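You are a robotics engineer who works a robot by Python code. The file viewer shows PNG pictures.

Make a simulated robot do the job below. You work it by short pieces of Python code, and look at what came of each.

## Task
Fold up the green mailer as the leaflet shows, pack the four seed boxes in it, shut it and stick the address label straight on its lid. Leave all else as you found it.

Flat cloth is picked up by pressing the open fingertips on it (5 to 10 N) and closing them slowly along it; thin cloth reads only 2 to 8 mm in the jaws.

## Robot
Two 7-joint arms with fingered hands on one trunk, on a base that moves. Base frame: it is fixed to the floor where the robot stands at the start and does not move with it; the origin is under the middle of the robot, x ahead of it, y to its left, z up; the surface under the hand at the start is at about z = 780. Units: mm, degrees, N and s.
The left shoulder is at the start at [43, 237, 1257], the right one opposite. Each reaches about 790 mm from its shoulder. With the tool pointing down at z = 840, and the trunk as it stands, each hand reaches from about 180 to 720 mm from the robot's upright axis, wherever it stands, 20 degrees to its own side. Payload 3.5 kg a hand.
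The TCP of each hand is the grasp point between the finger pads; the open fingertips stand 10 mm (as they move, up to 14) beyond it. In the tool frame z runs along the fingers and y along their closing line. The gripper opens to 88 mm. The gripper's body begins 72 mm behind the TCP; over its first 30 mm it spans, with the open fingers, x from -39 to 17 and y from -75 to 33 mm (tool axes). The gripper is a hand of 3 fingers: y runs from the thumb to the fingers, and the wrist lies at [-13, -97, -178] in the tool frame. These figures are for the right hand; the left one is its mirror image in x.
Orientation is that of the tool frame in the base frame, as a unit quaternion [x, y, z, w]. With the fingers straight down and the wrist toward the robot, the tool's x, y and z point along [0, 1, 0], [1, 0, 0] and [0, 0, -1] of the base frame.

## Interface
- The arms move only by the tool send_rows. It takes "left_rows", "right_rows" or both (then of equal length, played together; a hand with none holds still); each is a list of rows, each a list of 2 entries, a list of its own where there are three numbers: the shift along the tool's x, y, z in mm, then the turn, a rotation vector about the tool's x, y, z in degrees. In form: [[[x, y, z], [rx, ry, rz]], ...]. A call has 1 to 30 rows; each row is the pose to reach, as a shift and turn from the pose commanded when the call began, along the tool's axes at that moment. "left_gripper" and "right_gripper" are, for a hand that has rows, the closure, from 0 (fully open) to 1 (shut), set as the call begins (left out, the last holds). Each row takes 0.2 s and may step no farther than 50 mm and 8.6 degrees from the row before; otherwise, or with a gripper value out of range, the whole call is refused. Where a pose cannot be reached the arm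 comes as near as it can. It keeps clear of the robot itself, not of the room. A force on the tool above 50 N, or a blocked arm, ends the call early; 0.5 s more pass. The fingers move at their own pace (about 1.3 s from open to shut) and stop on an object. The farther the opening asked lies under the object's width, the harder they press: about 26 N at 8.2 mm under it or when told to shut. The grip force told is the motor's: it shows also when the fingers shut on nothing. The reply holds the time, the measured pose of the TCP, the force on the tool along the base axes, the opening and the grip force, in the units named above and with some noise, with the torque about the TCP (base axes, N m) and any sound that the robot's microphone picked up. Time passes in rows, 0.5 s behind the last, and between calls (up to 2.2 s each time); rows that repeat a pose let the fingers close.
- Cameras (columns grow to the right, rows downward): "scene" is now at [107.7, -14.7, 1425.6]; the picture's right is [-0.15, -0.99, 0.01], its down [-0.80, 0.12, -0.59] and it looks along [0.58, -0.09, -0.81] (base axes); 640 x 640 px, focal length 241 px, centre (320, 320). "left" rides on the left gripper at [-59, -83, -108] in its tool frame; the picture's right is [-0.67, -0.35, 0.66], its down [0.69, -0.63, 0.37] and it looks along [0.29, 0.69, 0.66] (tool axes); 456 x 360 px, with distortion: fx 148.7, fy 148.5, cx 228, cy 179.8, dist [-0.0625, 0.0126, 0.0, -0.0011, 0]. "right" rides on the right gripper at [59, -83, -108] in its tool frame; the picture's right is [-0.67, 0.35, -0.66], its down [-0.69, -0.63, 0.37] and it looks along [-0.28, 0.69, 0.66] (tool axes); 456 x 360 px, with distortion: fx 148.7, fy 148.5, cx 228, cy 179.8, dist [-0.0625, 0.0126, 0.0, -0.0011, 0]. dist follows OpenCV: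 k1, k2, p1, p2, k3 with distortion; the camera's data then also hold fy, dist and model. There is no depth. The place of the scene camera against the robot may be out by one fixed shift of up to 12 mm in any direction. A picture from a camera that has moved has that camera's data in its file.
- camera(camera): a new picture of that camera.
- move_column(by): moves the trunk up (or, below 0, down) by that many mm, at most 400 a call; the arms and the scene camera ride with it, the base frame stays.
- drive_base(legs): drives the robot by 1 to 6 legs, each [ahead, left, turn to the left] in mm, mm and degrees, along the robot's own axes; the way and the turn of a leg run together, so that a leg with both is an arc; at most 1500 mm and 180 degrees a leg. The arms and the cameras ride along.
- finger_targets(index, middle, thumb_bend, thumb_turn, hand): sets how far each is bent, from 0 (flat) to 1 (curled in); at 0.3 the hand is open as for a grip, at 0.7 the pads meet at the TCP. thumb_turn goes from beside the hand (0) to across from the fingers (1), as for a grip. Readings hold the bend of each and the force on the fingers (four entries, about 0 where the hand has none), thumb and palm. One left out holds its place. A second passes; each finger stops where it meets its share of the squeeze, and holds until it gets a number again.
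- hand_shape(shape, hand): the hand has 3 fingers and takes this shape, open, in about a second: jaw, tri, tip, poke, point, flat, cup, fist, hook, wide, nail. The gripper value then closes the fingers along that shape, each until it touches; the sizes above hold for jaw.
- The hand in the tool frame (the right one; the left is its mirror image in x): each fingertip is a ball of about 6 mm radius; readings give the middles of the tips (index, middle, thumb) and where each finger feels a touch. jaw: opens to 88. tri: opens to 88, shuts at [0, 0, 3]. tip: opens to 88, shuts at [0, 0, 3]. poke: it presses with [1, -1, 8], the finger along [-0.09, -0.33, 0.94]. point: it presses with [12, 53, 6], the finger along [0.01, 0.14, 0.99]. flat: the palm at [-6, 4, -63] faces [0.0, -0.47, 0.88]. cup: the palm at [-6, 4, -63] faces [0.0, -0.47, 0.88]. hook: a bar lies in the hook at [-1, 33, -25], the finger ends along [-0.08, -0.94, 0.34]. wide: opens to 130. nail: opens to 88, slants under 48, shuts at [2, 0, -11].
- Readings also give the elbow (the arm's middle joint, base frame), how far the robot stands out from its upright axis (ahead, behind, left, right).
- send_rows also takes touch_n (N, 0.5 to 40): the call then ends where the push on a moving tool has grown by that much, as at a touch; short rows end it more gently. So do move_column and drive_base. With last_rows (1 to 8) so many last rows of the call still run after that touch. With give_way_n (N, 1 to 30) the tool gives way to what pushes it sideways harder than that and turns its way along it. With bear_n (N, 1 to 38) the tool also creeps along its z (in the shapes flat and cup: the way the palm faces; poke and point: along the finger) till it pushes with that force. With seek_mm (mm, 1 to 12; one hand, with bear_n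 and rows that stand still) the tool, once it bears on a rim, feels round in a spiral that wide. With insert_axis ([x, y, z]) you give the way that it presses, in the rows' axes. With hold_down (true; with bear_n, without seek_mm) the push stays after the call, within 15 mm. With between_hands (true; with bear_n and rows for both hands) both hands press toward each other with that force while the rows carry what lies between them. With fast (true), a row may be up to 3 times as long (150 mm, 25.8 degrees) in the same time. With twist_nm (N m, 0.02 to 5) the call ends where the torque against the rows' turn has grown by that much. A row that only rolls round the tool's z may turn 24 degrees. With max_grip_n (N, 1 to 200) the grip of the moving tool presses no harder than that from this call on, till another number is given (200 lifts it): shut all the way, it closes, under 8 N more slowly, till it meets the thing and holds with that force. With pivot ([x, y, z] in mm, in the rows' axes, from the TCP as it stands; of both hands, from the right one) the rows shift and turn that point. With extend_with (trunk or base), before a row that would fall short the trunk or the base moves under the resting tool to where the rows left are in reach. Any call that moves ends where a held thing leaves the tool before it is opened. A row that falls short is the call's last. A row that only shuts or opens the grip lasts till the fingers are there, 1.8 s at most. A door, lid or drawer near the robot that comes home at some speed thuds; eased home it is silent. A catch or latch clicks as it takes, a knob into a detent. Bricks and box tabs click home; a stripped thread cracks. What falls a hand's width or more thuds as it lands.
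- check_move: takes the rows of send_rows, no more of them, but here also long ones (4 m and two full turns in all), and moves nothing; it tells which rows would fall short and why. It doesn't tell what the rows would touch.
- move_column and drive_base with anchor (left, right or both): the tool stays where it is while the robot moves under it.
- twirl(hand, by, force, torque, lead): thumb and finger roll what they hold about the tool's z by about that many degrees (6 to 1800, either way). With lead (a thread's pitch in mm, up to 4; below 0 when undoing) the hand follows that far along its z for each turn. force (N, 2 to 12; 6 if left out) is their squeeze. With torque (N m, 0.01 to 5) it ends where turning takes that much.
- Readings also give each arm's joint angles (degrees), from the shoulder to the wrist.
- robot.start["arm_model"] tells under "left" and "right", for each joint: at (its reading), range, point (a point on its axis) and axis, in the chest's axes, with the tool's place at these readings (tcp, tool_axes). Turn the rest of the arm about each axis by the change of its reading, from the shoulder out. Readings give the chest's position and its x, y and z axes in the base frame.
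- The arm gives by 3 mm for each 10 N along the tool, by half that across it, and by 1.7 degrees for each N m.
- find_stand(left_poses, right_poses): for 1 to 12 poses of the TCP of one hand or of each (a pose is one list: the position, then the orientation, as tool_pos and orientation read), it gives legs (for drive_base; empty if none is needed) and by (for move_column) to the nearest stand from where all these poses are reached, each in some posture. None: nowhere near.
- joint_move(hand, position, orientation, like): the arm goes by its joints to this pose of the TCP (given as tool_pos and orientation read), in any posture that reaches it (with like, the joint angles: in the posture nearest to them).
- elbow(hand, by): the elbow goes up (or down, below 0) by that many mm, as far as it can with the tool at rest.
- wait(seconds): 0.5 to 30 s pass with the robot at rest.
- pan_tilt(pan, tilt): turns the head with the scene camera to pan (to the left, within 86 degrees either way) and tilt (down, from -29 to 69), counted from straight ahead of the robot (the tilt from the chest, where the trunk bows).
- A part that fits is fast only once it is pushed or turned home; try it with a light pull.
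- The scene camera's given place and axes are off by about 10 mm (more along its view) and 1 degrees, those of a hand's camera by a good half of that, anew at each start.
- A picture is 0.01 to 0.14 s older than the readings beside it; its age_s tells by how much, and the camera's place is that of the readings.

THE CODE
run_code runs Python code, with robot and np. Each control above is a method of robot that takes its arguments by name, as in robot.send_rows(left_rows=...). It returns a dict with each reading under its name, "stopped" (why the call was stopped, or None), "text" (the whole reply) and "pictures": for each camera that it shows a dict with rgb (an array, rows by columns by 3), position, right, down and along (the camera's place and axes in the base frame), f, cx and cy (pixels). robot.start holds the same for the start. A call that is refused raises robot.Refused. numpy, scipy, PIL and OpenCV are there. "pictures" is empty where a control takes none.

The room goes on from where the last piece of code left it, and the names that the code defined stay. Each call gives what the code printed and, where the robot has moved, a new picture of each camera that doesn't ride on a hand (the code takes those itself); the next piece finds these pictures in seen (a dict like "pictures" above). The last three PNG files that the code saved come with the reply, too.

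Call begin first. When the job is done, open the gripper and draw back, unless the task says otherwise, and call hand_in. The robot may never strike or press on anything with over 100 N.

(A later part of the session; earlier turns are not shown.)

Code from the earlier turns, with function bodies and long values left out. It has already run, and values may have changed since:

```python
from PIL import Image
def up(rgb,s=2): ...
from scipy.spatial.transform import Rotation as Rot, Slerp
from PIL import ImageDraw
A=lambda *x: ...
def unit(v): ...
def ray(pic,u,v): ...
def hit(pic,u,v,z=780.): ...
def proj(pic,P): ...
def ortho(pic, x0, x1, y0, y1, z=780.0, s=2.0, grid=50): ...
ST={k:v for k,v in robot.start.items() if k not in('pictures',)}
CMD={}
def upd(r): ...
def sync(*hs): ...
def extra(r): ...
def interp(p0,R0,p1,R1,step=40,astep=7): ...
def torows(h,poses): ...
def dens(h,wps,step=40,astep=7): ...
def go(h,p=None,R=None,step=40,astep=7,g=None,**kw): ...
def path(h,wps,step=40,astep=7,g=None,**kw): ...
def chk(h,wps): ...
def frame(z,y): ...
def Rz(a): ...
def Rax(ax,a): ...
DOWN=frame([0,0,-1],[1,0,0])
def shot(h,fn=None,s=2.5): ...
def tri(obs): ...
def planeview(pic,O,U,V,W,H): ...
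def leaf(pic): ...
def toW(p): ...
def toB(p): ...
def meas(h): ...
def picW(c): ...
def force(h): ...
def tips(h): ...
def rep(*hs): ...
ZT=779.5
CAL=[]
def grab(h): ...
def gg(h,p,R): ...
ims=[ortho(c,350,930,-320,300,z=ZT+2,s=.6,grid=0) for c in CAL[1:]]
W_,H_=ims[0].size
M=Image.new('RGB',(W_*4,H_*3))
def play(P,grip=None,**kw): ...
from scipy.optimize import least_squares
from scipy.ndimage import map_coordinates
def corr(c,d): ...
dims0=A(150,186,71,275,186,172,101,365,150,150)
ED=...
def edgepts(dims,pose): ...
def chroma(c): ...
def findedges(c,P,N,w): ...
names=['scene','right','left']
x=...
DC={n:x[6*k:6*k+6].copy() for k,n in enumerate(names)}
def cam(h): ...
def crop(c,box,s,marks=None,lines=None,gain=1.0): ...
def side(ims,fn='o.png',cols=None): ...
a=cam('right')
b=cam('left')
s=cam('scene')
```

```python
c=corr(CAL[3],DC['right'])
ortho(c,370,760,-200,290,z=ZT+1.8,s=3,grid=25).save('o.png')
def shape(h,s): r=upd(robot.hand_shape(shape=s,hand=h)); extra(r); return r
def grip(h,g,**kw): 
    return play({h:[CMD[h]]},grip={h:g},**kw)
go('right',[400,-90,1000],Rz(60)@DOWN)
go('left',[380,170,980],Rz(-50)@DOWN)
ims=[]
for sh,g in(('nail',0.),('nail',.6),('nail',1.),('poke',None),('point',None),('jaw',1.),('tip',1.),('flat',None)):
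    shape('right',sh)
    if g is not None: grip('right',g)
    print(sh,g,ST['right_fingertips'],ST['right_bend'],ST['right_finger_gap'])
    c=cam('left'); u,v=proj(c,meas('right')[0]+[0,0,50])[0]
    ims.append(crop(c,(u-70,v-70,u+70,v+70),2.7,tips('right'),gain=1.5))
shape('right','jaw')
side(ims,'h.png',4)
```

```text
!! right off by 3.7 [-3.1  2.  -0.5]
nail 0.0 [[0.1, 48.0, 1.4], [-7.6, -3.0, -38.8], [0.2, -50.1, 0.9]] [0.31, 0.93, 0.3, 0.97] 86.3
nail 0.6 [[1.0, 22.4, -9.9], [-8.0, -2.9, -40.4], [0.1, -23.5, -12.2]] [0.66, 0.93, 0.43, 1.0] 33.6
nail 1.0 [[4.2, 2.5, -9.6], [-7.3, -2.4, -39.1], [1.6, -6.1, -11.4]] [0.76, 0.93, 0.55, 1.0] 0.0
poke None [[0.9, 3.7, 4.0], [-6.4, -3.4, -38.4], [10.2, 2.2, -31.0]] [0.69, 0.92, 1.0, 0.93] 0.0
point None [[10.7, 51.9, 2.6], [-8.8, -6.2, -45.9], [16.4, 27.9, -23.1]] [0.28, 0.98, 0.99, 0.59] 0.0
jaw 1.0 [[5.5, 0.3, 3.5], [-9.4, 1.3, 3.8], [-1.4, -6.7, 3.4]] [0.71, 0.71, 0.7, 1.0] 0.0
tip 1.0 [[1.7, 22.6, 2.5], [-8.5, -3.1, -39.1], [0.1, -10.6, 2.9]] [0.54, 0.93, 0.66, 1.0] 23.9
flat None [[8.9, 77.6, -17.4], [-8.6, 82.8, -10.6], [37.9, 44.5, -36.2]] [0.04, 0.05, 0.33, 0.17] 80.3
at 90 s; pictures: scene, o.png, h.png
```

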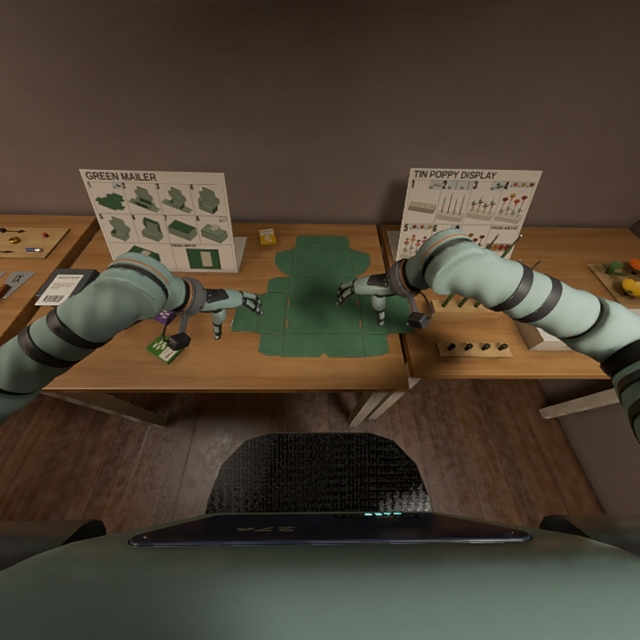

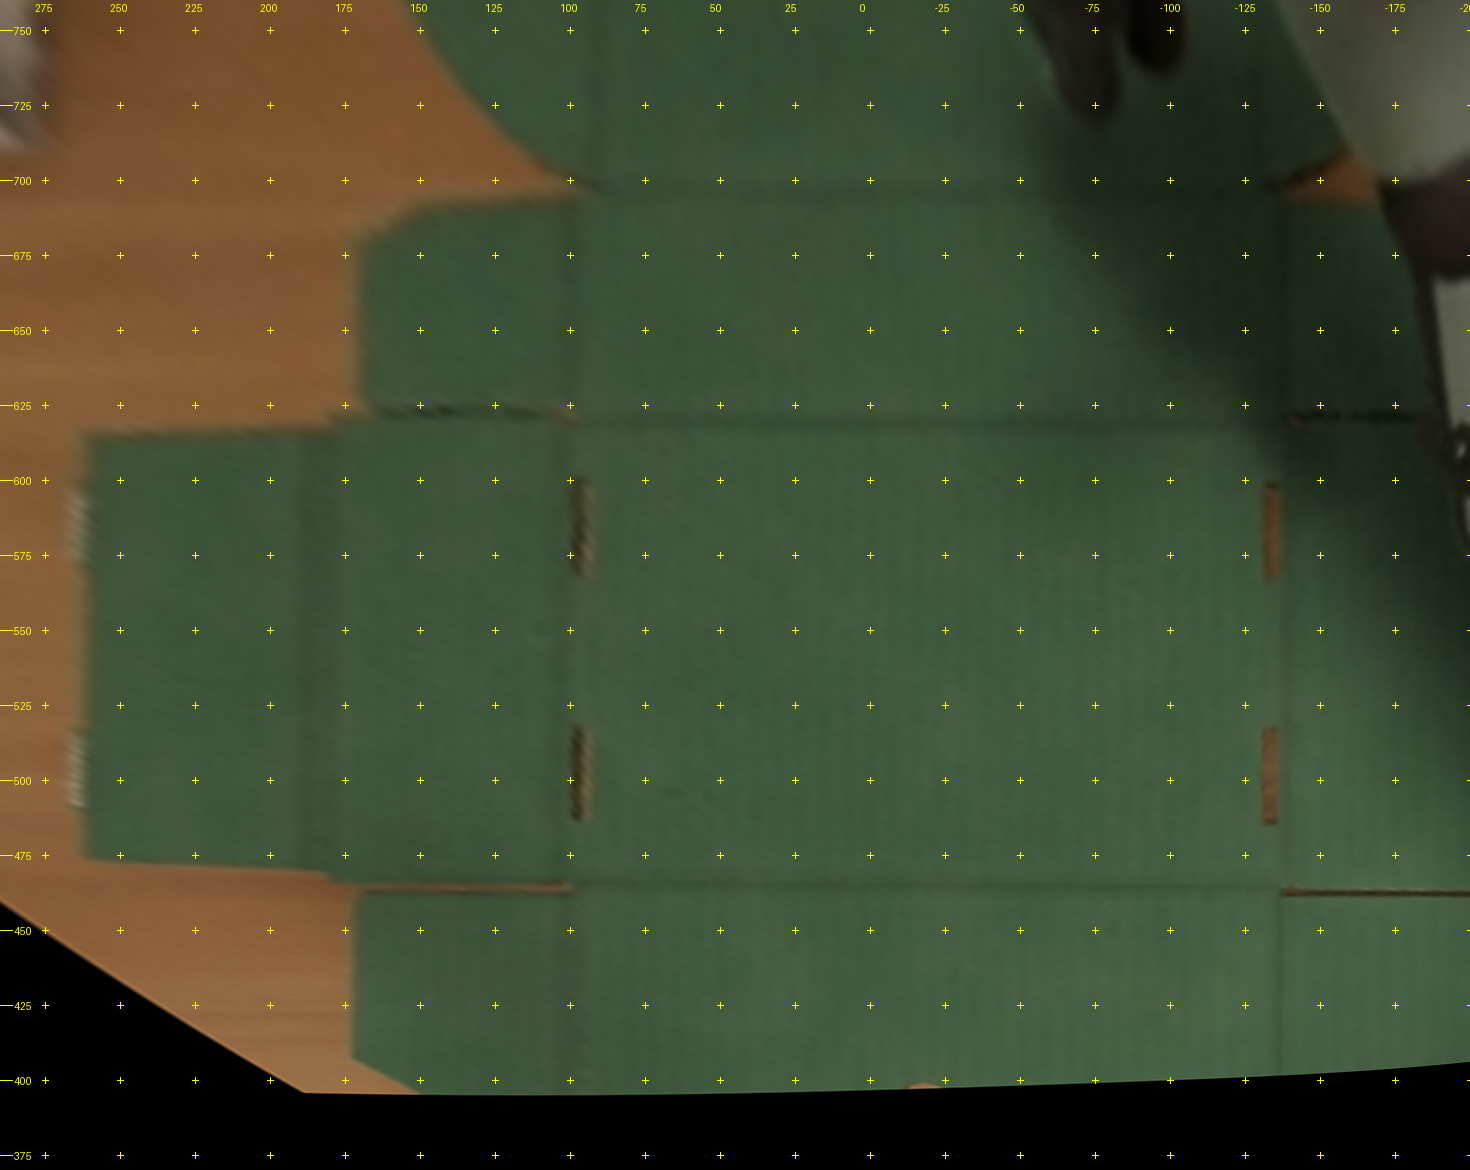

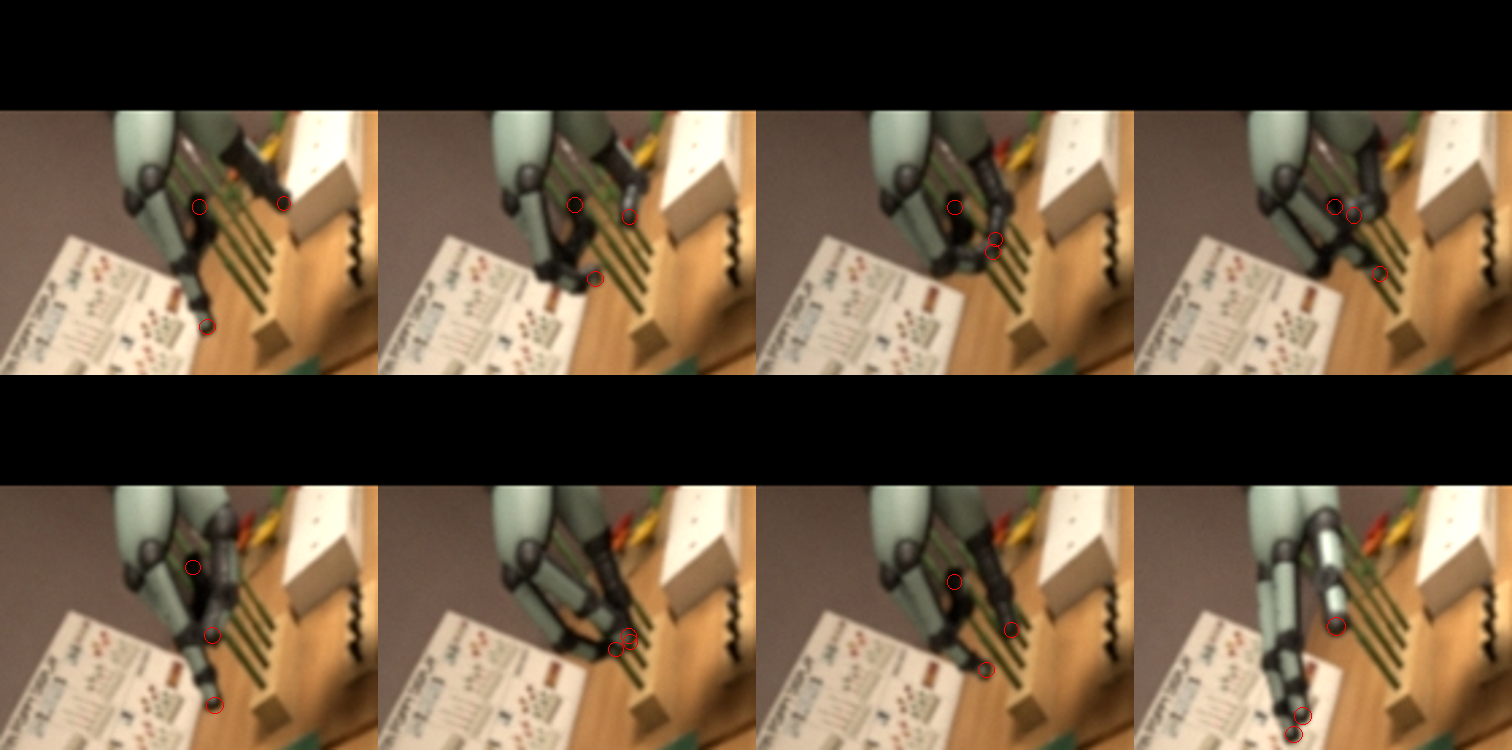

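```python
play({'right':dens('right',[([380,-180,1040],Rz(20)@DOWN)]),'left':dens('left',[([400,170,1040],Rz(-30)@DOWN)])})
r=upd(robot.move_column(by=-100)); extra(r); sync()
print(ST['trunk travel left (down, up)'],ST['chest position'],ST['stands out'])
RL=Rz(-45)@DOWN
path('left',[([543,-5,880],RL),([543,-5,805],RL)])
go('left',[543,-5,780],step=2,touch_n=3)
rep()
```

```text
[-222.0, 233.0] [15.8, -456.7, 1144.2] [461.0, 238.0, 562.0, 504.0]
   >> stopped in row 8 (left hand): the force on the tool changed by as much as was asked; the commanded pose now lies on the row's line, as far along as the tool got
t=100.1 stopped=stopped in row 8 (left hand): the force on the tool changed by as much as was asked; the commanded pose now lies on the row's line, as far along as the tool got
 left p=[544.4  -4.6 793.6] z=[-0.  0. -1.] y=[ 0.7  -0.71 -0.  ] F=[-0.1  0.5  0.1] gap=87.7 grip=0.1 ff=[0.0, 0.6, 0.0, 0.1, 0.0, 0.0] J=[60, 28, -58, 84, 64, -64, 35]
    tips=[[574.6, -42.7, 791.5], [586.3, -33.7, 789.9], [509.2, 31.3, 792.9]]
 right p=[ 384.2 -182.1  935.5] z=[-0.01 -0.01 -1.  ] y=[ 0.94  0.34 -0.02] F=[-0.2  0.1 -0.3] gap=79.9 grip=0.1 ff=[0.0, 0.0, 0.0, 0.0, 0.0, 0.0] J=[29, 44, -15, 144, 88, -127, 82]
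    tips=[[429.8, -160.2, 932.7], [434.3, -173.3, 931.4], [338.6, -198.7, 935.6]]
at 100 s; pictures: scene
```

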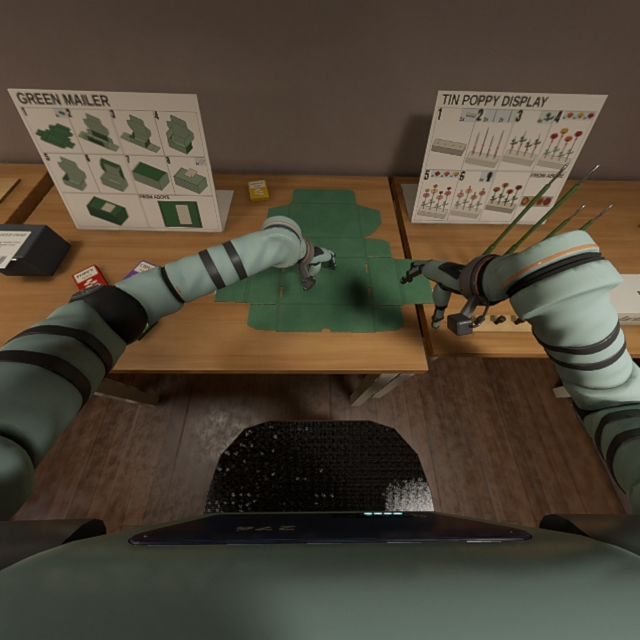

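```python
RL=Rz(-45)@Rax([0,1,0],-1.3)@DOWN
go('left',None,RL)
r=play({'left':[CMD['left']]*8},bear_n=6)
rep('left'); print([l for l in r['text'].split('\n') if 'left' in l and ('force' in l or 'touch' in l)])
print(ST['chest axes'],ST['head pan, tilt'])
```

```text
t=104.5 stopped=None
 left p=[544.2  -4.6 790.9] z=[ 0.02 -0.02 -1.  ] y=[ 0.71 -0.71  0.03] F=[-0.3  2.3  7.4] gap=82.8 grip=0.0 ff=[0.0, 5.1, 0.0, 0.0, 1.3, 0.0] J=[58, 28, -57, 84, 61, -62, 36]
    tips=[[574.6, -42.6, 790.4], [585.6, -33.3, 789.7], [508.5, 31.6, 789.1]]
['left_wrist_force: [-0.2, 2.3, 7.4]', 'left_mean force: [-0.25, 0.83, 5.05]', 'left_grip_force: 0.0', 'left_finger forces: [0.0, 5.1, 0.0, 0.0, 1.3, 0.0]', 'left_touch: [-, [9.0, 51.6, 8.1], [-0.6, -51.0, 6.0]]']
[[0.9875, -0.0636, -0.1445], [0.0643, 0.9979, 0.0004], [0.1442, -0.0097, 0.9895]] [-0.1, 55.0]
at 105 s; pictures: scene
```

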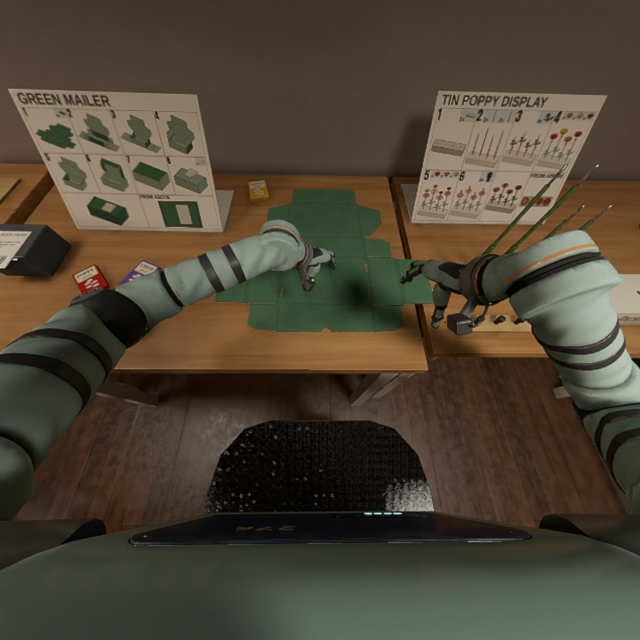

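```python
ZT=780.3; TH=3.0
def fitcal(x,free=None):
    for it,w in enumerate((12,10)):
        P,N=edgepts(x[18:28],x[28:]); RAY=[]
        for c in CAL:
            k=names.index(c['name']); ob=findedges(corr(c,x[6*k:6*k+6]),P,N,w)
            Rc=np.stack([c['right'],c['down'],c['along']],1)
            RAY.append((np.array([i for i,_ in ob]),np.array([np.linalg.solve(Rc,ray(c,*uv)) for _,uv in ob])))
        def res(x,split=False):
            P,N=edgepts(x[18:28],x[28:]); out=[]
            for c,(idx,dc) in zip(CAL,RAY):
                k=names.index(c['name']); cc=corr(c,x[6*k:6*k+6]); Rc=np.stack([cc['right'],cc['down'],cc['along']],1)
                d=dc@Rc.T; z=np.where(np.sum(d*N[idx],1)<0,ZT,ZT+TH)
                t=(z-cc['position'][2])/d[:,2]; H=cc['position']+d*t[:,None]
                e=np.sum((H-P[idx])*N[idx],1)
                sc_=t/c['f']*np.sqrt(1+(np.sum(d*N[idx],1)/d[:,2])**2)
                out.append(e/sc_ if not split else e)
            if split: return out
            pri=np.concatenate([x[6*k:6*k+6]/A(8,8,8,1,1,1) for k in range(3)])*0.5
            return np.concatenate(out+[pri,(x[18:28]-dims0)*.01])
        x=least_squares(res,x,loss='soft_l1',f_scale=.4).x
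    print([round(float(np.median(np.abs(e))),2) for e in res(x,True)])
    return x
np.set_printoptions(suppress=True,linewidth=160)
XC=fitcal(x)
print(XC[:18].reshape(3,6).round(2)); print(XC[18:28].round(1),XC[28:].round(2))
DC={n:XC[6*k:6*k+6].copy() for k,n in enumerate(names)}
p,R=CMD['left']
r=go('left',p+[-80,70,0],step=6,bear_n=6)
rep('left')
go('left',CMD['left'][0]+[0,0,60],step=20)
go('left',[380,280,960],Rz(-30)@DOWN)
s=cam('scene')
ortho(s,260,1000,-400,500,z=ZT+TH,s=1.3).save('o.png')
```

```text
[0.3, 0.61, 0.65, 0.72, 0.69, 0.5, 0.32, 0.32, 0.57, 0.53, 0.49, 0.44, 0.33]
[[ -8.16  -1.31   1.79   0.75   1.1   -0.32]
 [  0.67  -2.27  -3.43  -0.02   0.07   0.55]
 [ -4.67   1.68 -14.56   0.39   0.16   0.67]]
[153.4 189.8  72.8 279.7 189.3 176.8 104.6 373.6 150.  150. ] [543.04 -18.97  -0.24]
t=110.5 stopped=None
 left p=[464.4  65.1 792.1] z=[ 0.01 -0.01 -1.  ] y=[ 0.71 -0.7   0.02] F=[ 1.5 -1.3  5.7] gap=76.5 grip=0.1 ff=[0.1, 0.3, 0.0, 0.1, 4.9, 0.0] J=[47, 43, -56, 109, 58, -66, 44]
    tips=[[494.9, 27.2, 791.1], [506.5, 37.0, 789.9], [433.0, 95.3, 790.4]]
   !! left off by 3.2 [-0.5 -1.1 -2.9]
   !! left off by 3.2 [ 0.   2.6 -1.9]
at 114 s; pictures: scene, o.png
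```

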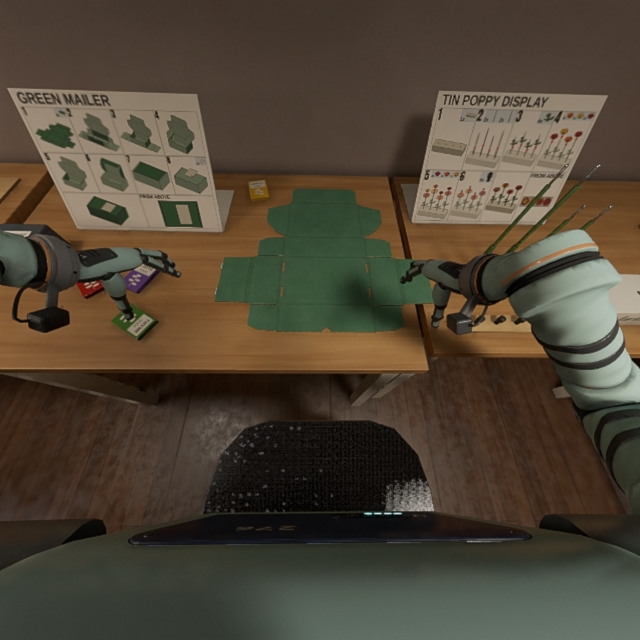

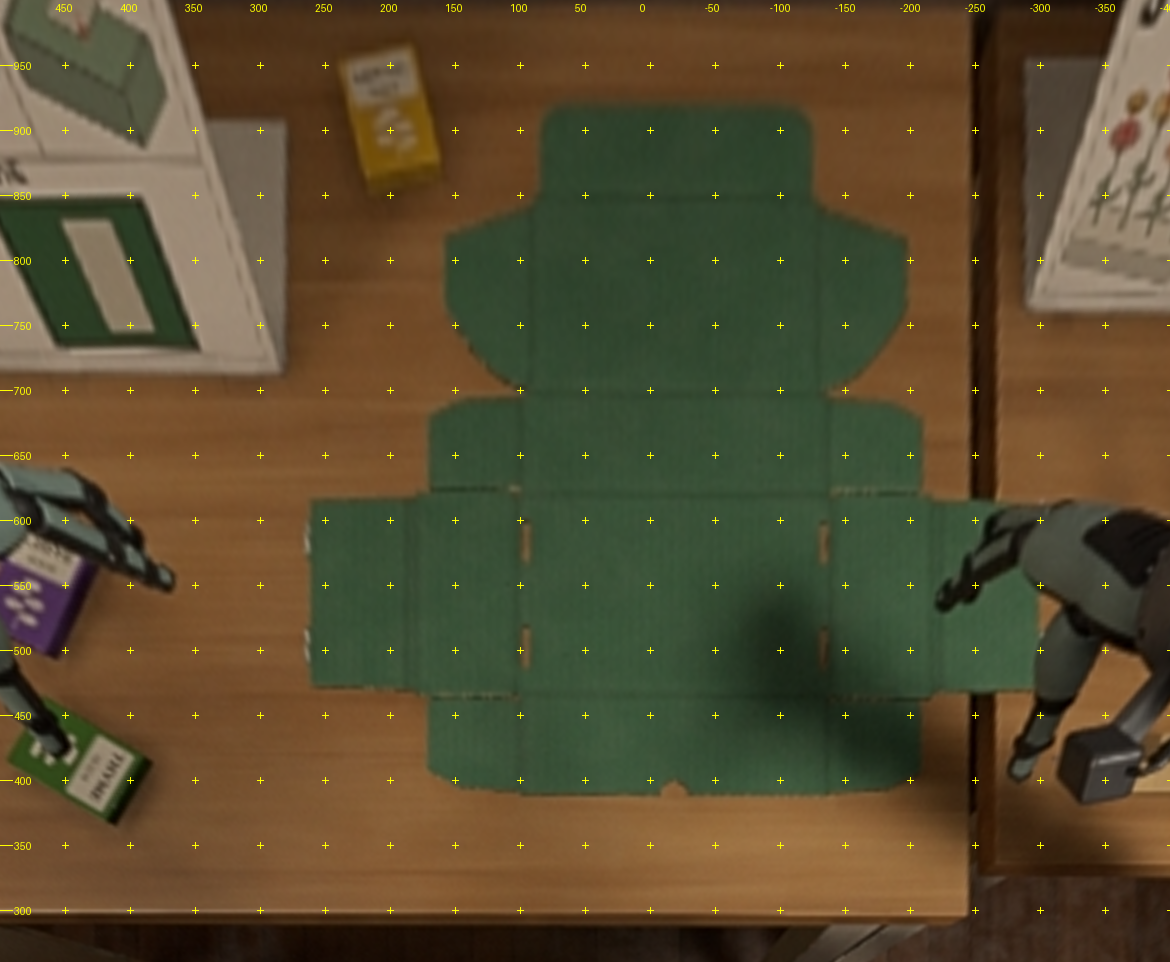

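```python
shape('left','flat'); upd(robot.wait(seconds=1)); print(ST['left_fingertips'])
def tipgo(h,tip_tool,P,R,**kw): return go(h,A(P)-R@A(tip_tool),R,**kw)
def tp(tip_tool,P,R): return (A(P)-R@A(tip_tool),R)
T=A(ST['left_fingertips'])
RL=Rz(-35)@Rax([0,1,0],-10)@DOWN
# roll so that index and middle are level
d=RL@(T[1]-T[0]); ang=np.degrees(np.arctan2(d[2],np.hypot(d[0],d[1]))); RL=Rax(np.cross(d,[0,0,1]),-ang*0.9)@RL
print((T@RL.T).round(1))
tm=(T[0]+T[1])/2
path('left',[tp(tm,[590,-19,870],RL),tp(tm,[590,-19,800],RL)])
tipgo('left',tm,[590,-19,780],RL,step=2,touch_n=2)
r=play({'left':[CMD['left']]*6},bear_n=6)
rep('left'); print(ST['left_touch'])
p,R=CMD['left']
r=go('left',p+[-24,21,0],step=4,bear_n=6)
rep('left'); print(ST['left_touch'])
s=cam('scene')
ortho(s,260,1000,-400,500,z=ZT+TH,s=1.0).save('o.png')
```

```text
[[-9.9, 80.6, -20.5], [9.3, 89.4, -16.3], [-33.7, 48.4, -39.2]]
[[ 53.  -53.5  36.6]
 [ 71.9 -43.1  36.4]
 [  9.7 -53.5  45.4]]
   >> stopped in row 9 (left hand): the force on the tool changed by as much as was asked; the commanded pose now lies on the row's line, as far along as the tool got
t=125.7 stopped=None
 left p=[526.7  31.3 749.2] z=[ 0.25 -0.05 -0.97] y=[ 0.78 -0.57  0.23] F=[-0.4 -0.5  4.9] gap=0.3 grip=0.0 ff=[1.5, 2.9, 0.0, 0.0, 0.0, 0.1] J=[44, 31, -57, 94, 27, -54, 53]
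    tips=[[579.5, -21.6, 787.2], [597.6, -12.5, 787.3], [535.9, -21.9, 795.0]]
[[-10.5, 80.1, -17.3], [8.7, 88.3, -12.7], None]
t=127.9 stopped=None
 left p=[504.1  51.1 749.1] z=[ 0.24 -0.05 -0.97] y=[ 0.78 -0.58  0.23] F=[ 0.7 -1.2  2.5] gap=80.6 grip=0.1 ff=[0.1, 2.7, 0.1, 0.1, 0.1, 0.0] J=[40, 35, -56, 101, 26, -56, 53]
    tips=[[556.2, -1.5, 787.4], [575.2, 7.0, 786.8], [513.4, -2.3, 794.8]]
[None, [9.2, 90.1, -13.0], None]
at 128 s; pictures: scene, o.png
```

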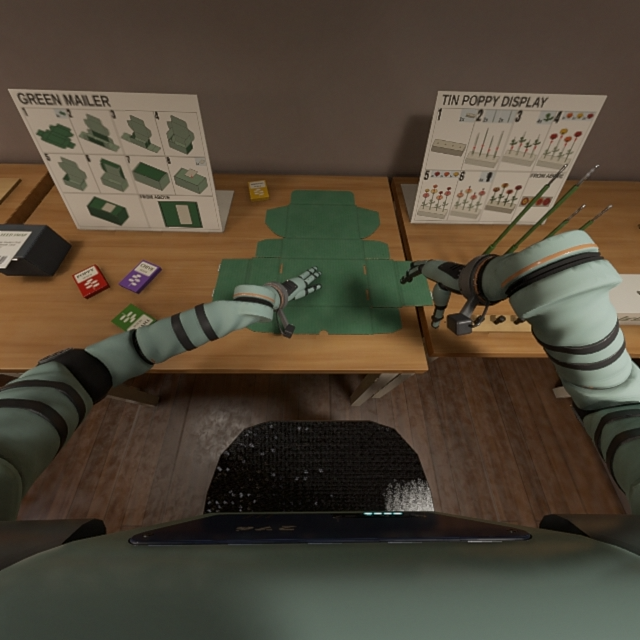

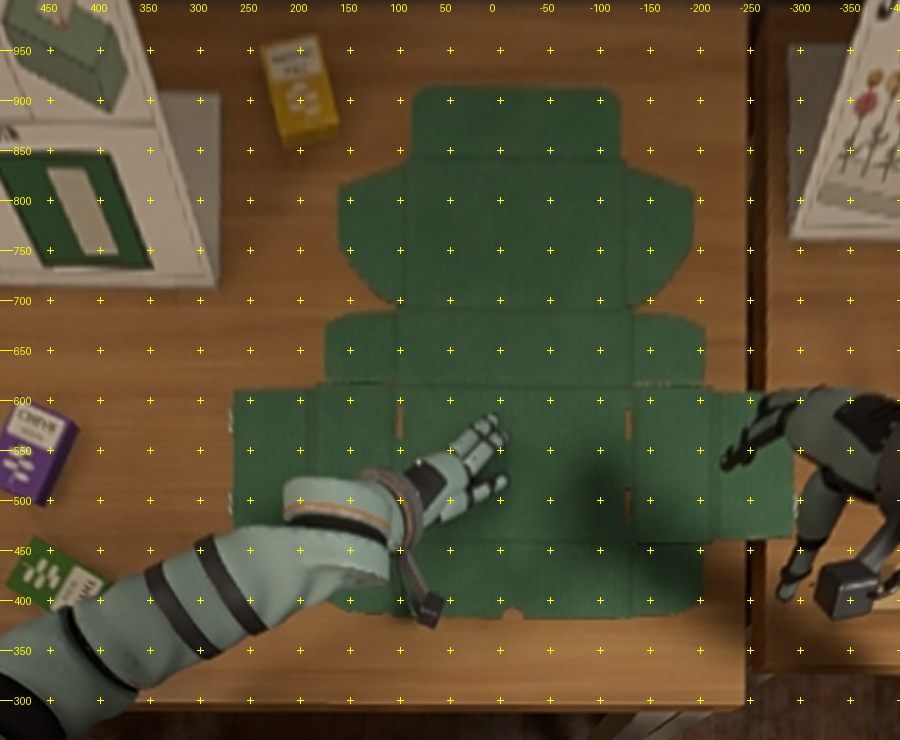

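```python
r=play({'left':[CMD['left']]*8},bear_n=12)
rep('left'); print(ST['left_touch'],ST.get('left_mean force'))
p,R=CMD['left']
r=go('left',p+[-36,33,0],step=3,bear_n=12)
rep('left'); print(ST['left_touch'])
s=cam('scene')
ortho(s,260,1000,-400,500,z=ZT+TH,s=1.0).save('o.png')
```

```text
t=132.2 stopped=None
 left p=[502.6  53.3 746. ] z=[ 0.26 -0.06 -0.96] y=[ 0.78 -0.57  0.24] F=[ 1.  -2.3 11.9] gap=0.0 grip=0.0 ff=[5.0, 6.2, 0.0, 0.1, 0.0, 0.0] J=[39, 35, -56, 100, 24, -54, 53]
    tips=[[555.8, -1.2, 786.7], [573.9, 10.5, 787.3], [511.3, 0.3, 792.2]]
[[-10.2, 82.0, -19.2], [9.3, 90.6, -14.4], None] [1.08, -1.54, 7.76]
t=136.0 stopped=None
 left p=[468.2  84.4 748.9] z=[ 0.25 -0.06 -0.97] y=[ 0.78 -0.57  0.24] F=[ 1.9 -2.4  9.3] gap=80.7 grip=0.1 ff=[3.2, 5.5, 0.0, 0.0, 0.0, 0.1] J=[33, 42, -55, 110, 23, -55, 54]
    tips=[[520.3, 31.0, 787.8], [539.1, 41.9, 786.5], [477.2, 31.4, 795.1]]
[[-9.9, 80.0, -17.2], [8.1, 88.3, -12.2], None]
at 136 s; pictures: scene, o.png
```

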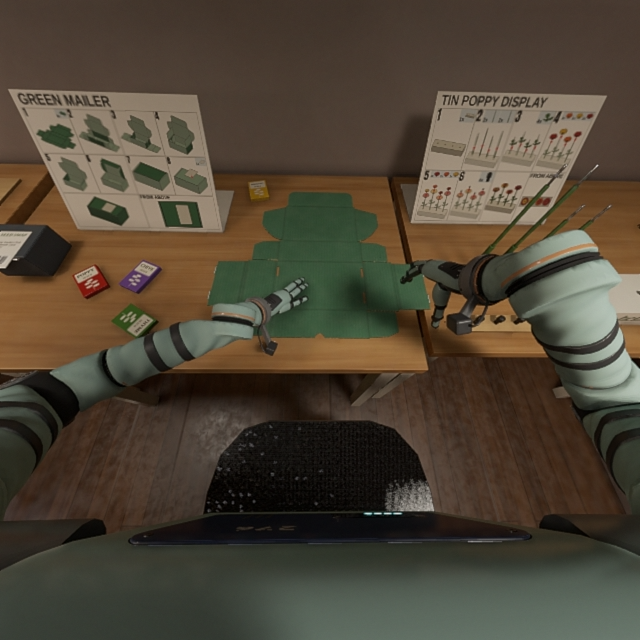

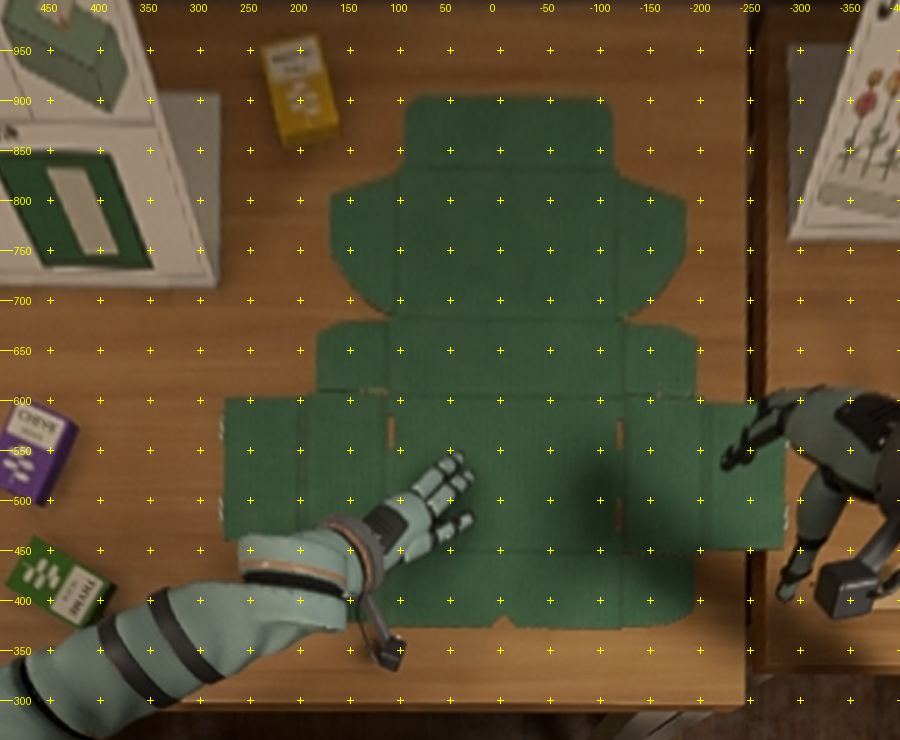

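```python
go('left',CMD['left'][0]+[0,0,120],step=20)
shape('left','jaw')
go('left',[420,260,930],Rz(-50)@DOWN,g=0.5)
def fitflat(pics,pose,keep=None,ws=(25,12,8)):
    pose=A(pose); dims=XC[18:28]
    for w in ws:
        P,N=edgepts(dims,pose)
        P0,_=edgepts(dims,[0,0,0]); ok=np.ones(len(P),bool) if keep is None else keep(P0)
        I=[];H=[]
        for c in pics:
            for i,uv in findedges(c,P,N,w):
                if not ok[i]: continue
                d=ray(c,*uv); H.append(hit(c,*uv,z=ZT if d@N[i]<0 else ZT+TH)); I.append(i)
        I=np.array(I);H=np.array(H)
        def res(q):
            P,N=edgepts(dims,q); return np.sum((H-P[I])*N[I],1)
        o=least_squares(res,pose,loss='soft_l1',f_scale=.8); pose=o.x
    print('pose',pose.round(1),'n',len(I),'med',np.median(np.abs(o.fun)).round(2))
    return pose
shape('right','nail'); grip('right',0.58)
go('right',[400,-120,900],DOWN)
print(ST['right_fingertips'],ST['right_finger_gap'],ST['left_fingertips'])
s=cam('scene'); c=cam('right')
BP=fitflat([s],[528,-4,0]); BP=fitflat([s,c],BP)
crop(c,(170,150,300,260),8,tips('right'),gain=1.6).save('o.png')
```

```text
!! left off by 5.6 [-0.3  0.8 -5.5]
[[1.4, 23.6, -10.6], [-8.4, -3.1, -39.1], [0.2, -25.6, -11.5]] 38.1 [[-4.5, 26.9, 4.4], [8.8, 27.8, 2.4], [-0.4, -27.7, 3.3]]
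pose [526.2  -4.3  -0.7] n 73 med 0.51
pose [525.5  -4.5  -0.7] n 117 med 0.59
at 147 s; pictures: scene, o.png
```

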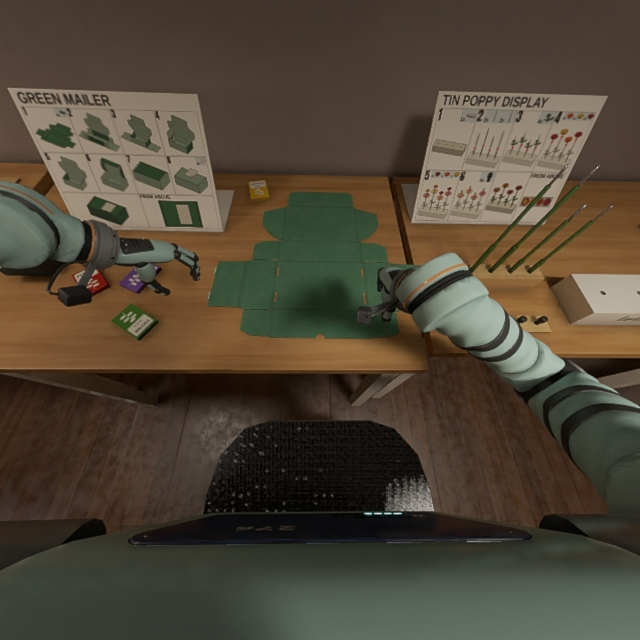

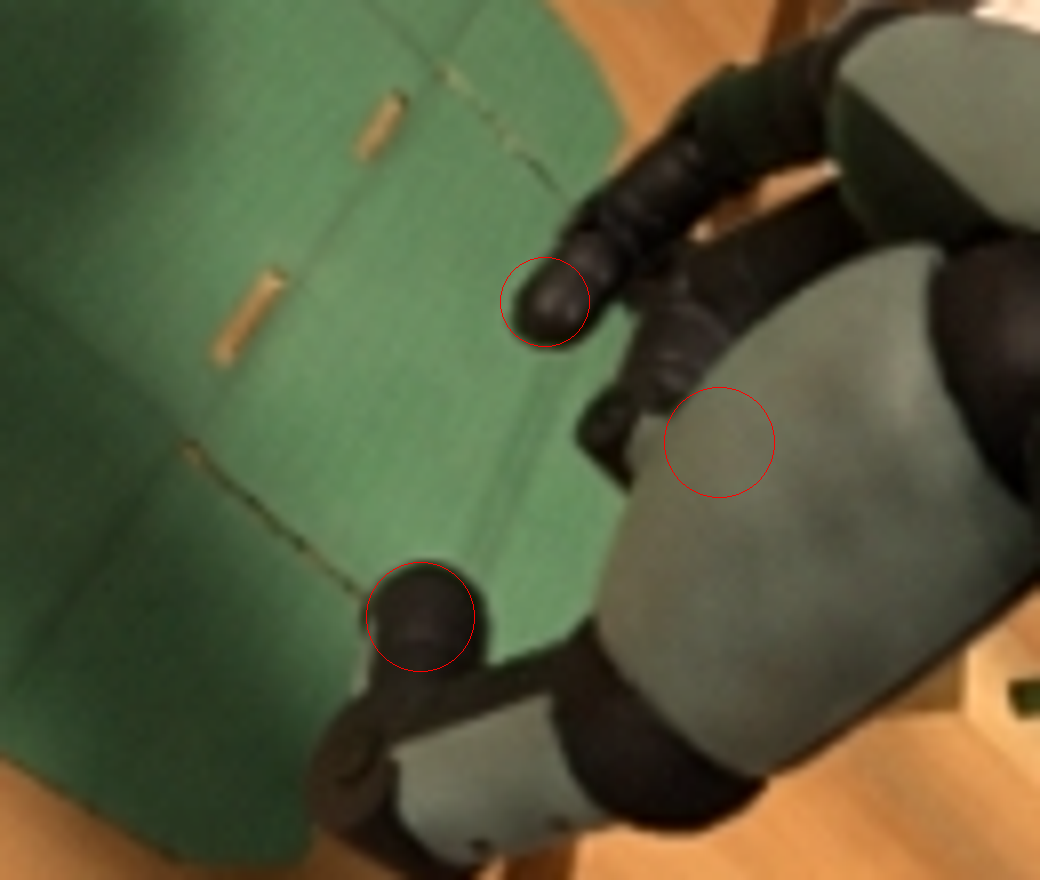

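```python
def B(u,v,z=0.): return Rz(BP[2])@A(u,v,0)+[BP[0],BP[1],ZT+z]
def RB(yaw=0,pitch=0,roll=0): return Rz(BP[2]+yaw)@Rax([0,1,0],-pitch)@Rax([1,0,0],roll)@DOWN
def touch(h): 
    p,R=meas(h); return [None if t is None else (np.round(t,1).tolist(),(p+R@A(t)).round(1).tolist()) for t in ST.get(h+'_touch',[])]
def hold(h,u,v,R,F=10,zc=TH,high=110):
    T=A(ST[h+'_fingertips']); low=(T@R.T)[:,2].min()
    path(h,[(B(u,v,high),R),(B(u,v,zc+6-low+8),R)])
    go(h,B(u,v,zc-low-2),R,step=2,touch_n=2.5)
    play({h:[CMD[h]]*7},bear_n=F,hold_down=True)
hold('left',22,65,RB(-75))
rep('left'); print(touch('left'))
TT=A(ST['right_fingertips'])[2]
RR=RB(0,7)
path('right',[tp(TT,B(-153.4-16,-60,60),RR),tp(TT,B(-153.4-16,-60,16),RR)])
tipgo('right',TT,B(-153.4-16,-60,0),RR,step=1.5,touch_n=2)
play({'right':[CMD['right']]*6},bear_n=3)
rep(); print(touch('right'))
c=cam('left'); u,v=proj(c,meas('right')[0])[0]; print(u,v)
c2=cam('right')
side([crop(c,(u-60,v-60,u+60,v+60),6,tips('right'),gain=1.6),crop(c2,(170,150,290,270),6,tips('right'),gain=1.6)])
```

```text
>> stopped in row 7 (left hand): the force on the tool changed by as much as was asked; the commanded pose now lies on the row's line, as far along as the tool got
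t=152.8 stopped=None
 left p=[549.3  60.2 792.3] z=[ 0.01 -0.   -1.  ] y=[ 0.24 -0.97  0.  ] F=[-1.2  1.2 11. ] gap=43.8 grip=0.2 ff=[5.7, 3.6, 0.0, 0.0, 1.0, 0.1] J=[60, 34, -54, 74, 100, -65, -21]
    tips=[[550.7, 31.5, 790.2], [564.6, 35.4, 790.0], [542.3, 89.1, 789.2]]
[([-8.6, 29.6, 9.7], [548.3, 29.4, 782.6]), ([7.8, 27.0, 10.2], [563.5, 35.9, 782.2]), ([-3.3, -33.1, 9.6], [538.1, 91.5, 782.6])]
   >> stopped in row 10 (right hand): the force on the tool changed by as much as was asked; the commanded pose now lies on the row's line, as far along as the tool got
t=158.8 stopped=None
 left p=[549.2  60.3 792.2] z=[ 0.01 -0.   -1.  ] y=[ 0.25 -0.97  0.  ] F=[ 2.1 -0.5  8.7] gap=44.6 grip=0.0 ff=[1.5, 4.3, 0.0, 0.1, 3.6, 0.0] J=[60, 34, -54, 74, 100, -64, -21]
    tips=[[551.2, 32.2, 789.4], [566.0, 35.5, 789.4], [541.9, 88.9, 790.4]]
 right p=[380.5 -63.4 778.8] z=[ 0.12  0.   -0.99] y=[ 0.99 -0.01  0.12] F=[-1.6 -0.6  4.2] gap=37.1 grip=0.0 ff=[0.0, 0.1, 0.0, 0.1, 3.6, 0.1] J=[36, 32, -65, 124, 33, -116, 117]
    tips=[[402.7, -62.3, 792.1], [372.8, -71.9, 817.2], [354.5, -62.5, 786.6]]
[None, None, ([-1.2, -27.0, -3.9], [353.3, -64.4, 779.5])]
323.73230931844597 53.77111216998742
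at 159 s; pictures: scene, o.png
```

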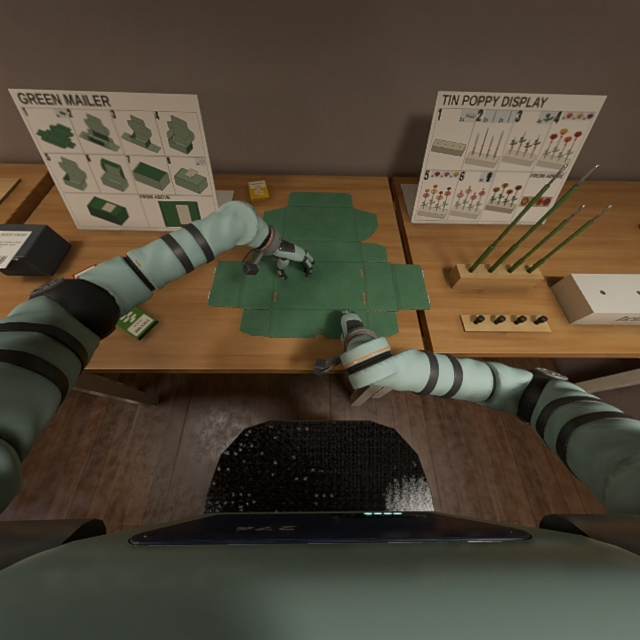

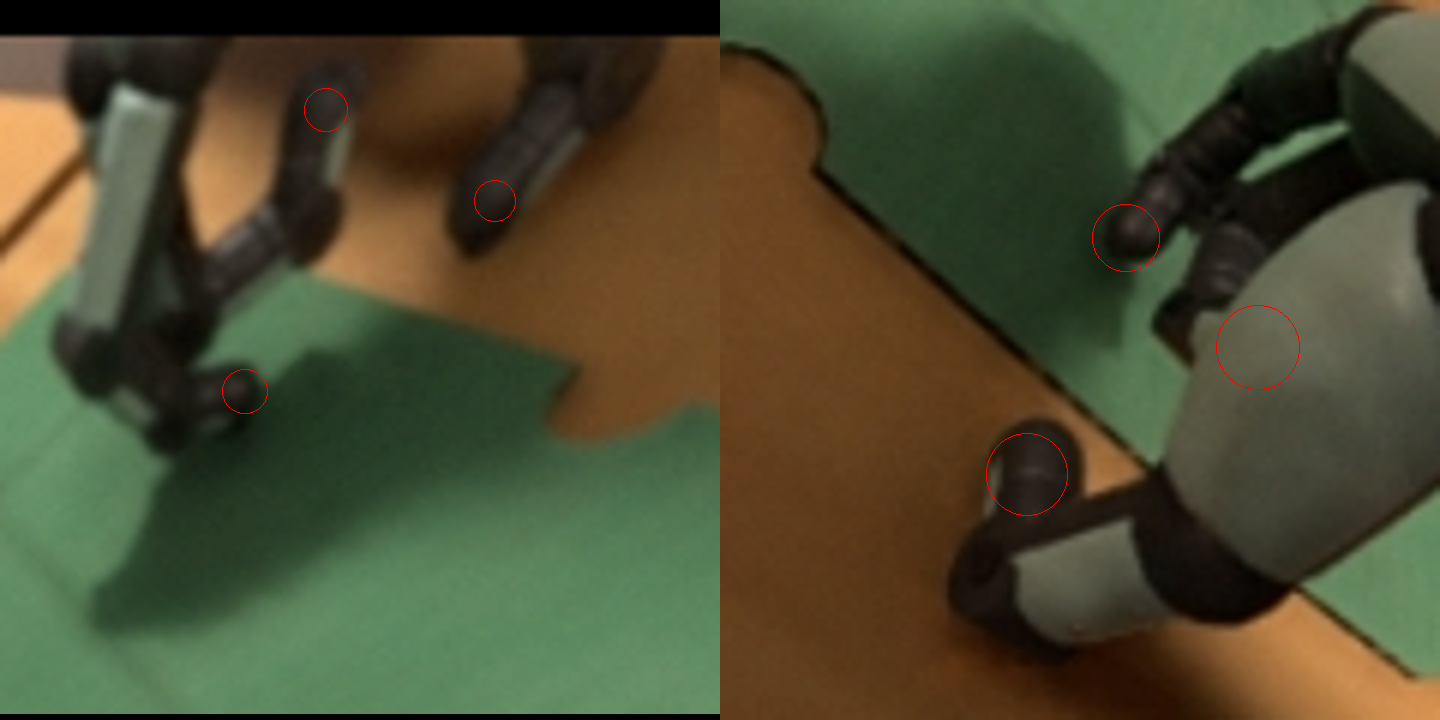

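```python
p0,R0=CMD['right']
ims=[]
for dx in (7,11,15,19):
    p=CMD['right'][0].copy(); p[0]=p0[0]+dx
    go('right',p,R0,step=1.5,bear_n=3)
    print(dx,force('right').round(1),tips('right')[2].round(1),touch('right')[2],ST['right_finger forces'])
    c2=cam('right'); ims.append(crop(c2,(185,185,275,275),4.2,None,gain=1.8))
side(ims)
```

```text
7 [-1.3  1.5  2.9] [361.6 -62.3 786.6] ([-1.5, -27.2, -5.5], [360.4, -64.5, 780.4]) [0.0, 0.0, 0.1, 0.0, 3.3, 0.0]
11 [ 0.  -0.1  1.4] [365.9 -62.3 785.2] ([0.4, -25.7, -4.6], [365.4, -62.5, 779.1]) [0.0, 0.1, 0.1, 0.0, 1.4, 0.1]
15 [-2.3 -0.4  3.3] [366.9 -61.  786.9] ([0.2, -25.3, -5.9], [368.3, -63.0, 781.1]) [0.0, 0.0, 0.0, 0.1, 5.6, 0.1]
19 [-6.  -2.6  1.5] [372.3 -62.4 786.1] ([0.9, -21.8, -6.2], [377.3, -63.4, 782.2]) [0.1, 0.0, 0.0, 0.1, 5.6, 0.1]
at 164 s; pictures: scene, o.png
```

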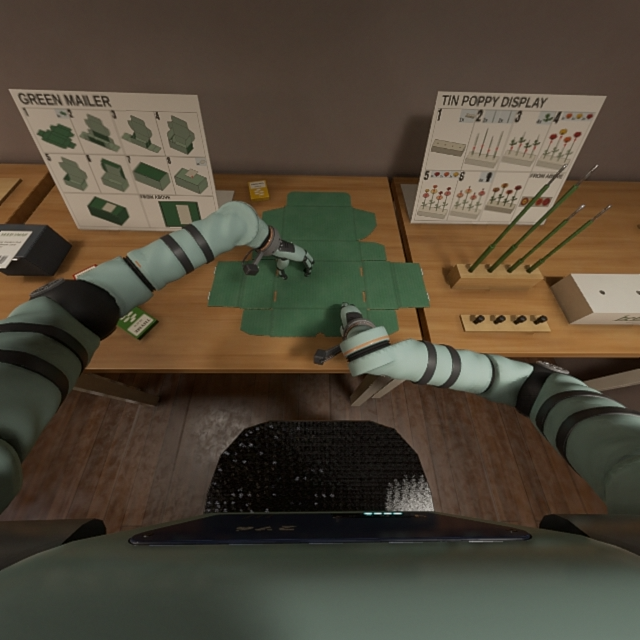

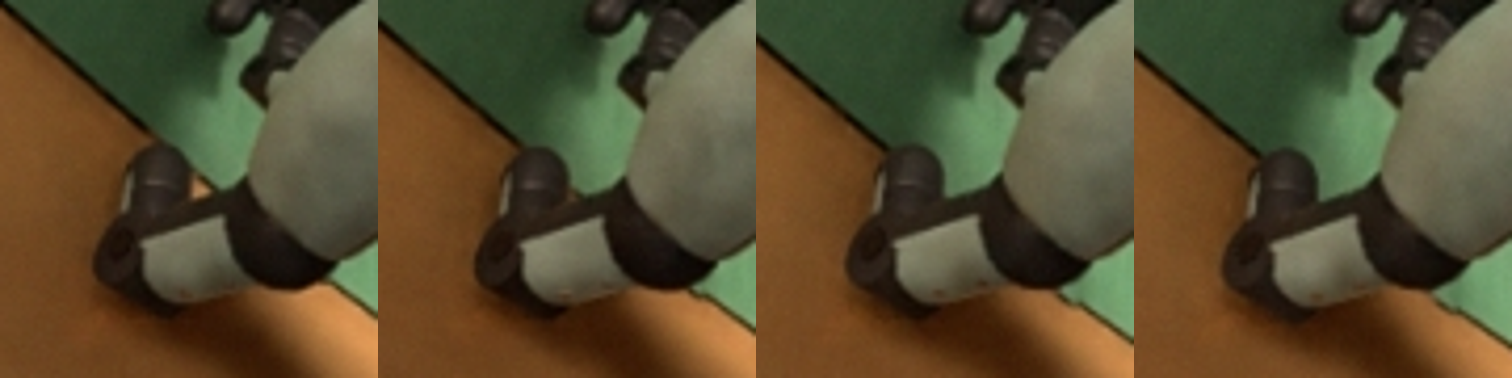

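```python
sync()
go('right',CMD['right'][0]+[-8,0,0],step=4)
play({'right':dens('right',[(CMD['right'][0]+[0,0,100],None)],25),'left':dens('left',[(CMD['left'][0]+[0,0,100],None)],25)})
sync()
def go2(pl,Rl,pr,Rr,step=40,astep=7,**kw):
    a=dens('left',[(pl,Rl)],step,astep); b=dens('right',[(pr,Rr)],step,astep); n=max(len(a),len(b))
    def lin(h,p1,R1):
        p0,R0=CMD[h]; p1=p0 if p1 is None else A(p1); R1=R0 if R1 is None else R1
        rv=Rot.from_matrix(R0.T@R1).as_rotvec()
        return [(p0+(p1-p0)*t,R0@Rot.from_rotvec(rv*t).as_matrix()) for t in np.arange(1,n+1)/n]
    return play({'left':lin('left',pl,Rl),'right':lin('right',pr,Rr)},**kw)
go2([560,250,880],RB(0),[560,-225,880],RB(0))
shape('left','poke'); shape('right','poke'); upd(robot.wait(seconds=1))
print(ST['left_fingertips'],ST['right_fingertips'])
s=cam('scene'); c=cam('right'); c2=cam('left')
BP=fitflat([s,c,c2],[530,-4,0])
ortho(c,280,760,-330,130,z=ZT,s=1.6).save('o.png')
```

```text
!! left off by 5.9 [-0.4 -2.7 -5.2]
[[-2.4, 0.6, 2.4], [6.9, -2.7, -39.3], [-5.8, -3.9, -34.1]] [[1.7, 0.4, 2.6], [-7.6, -3.4, -39.1], [5.3, -3.7, -35.4]]
pose [528.6  -3.7   0.1] n 124 med 0.43
at 173 s; pictures: scene, o.png
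```

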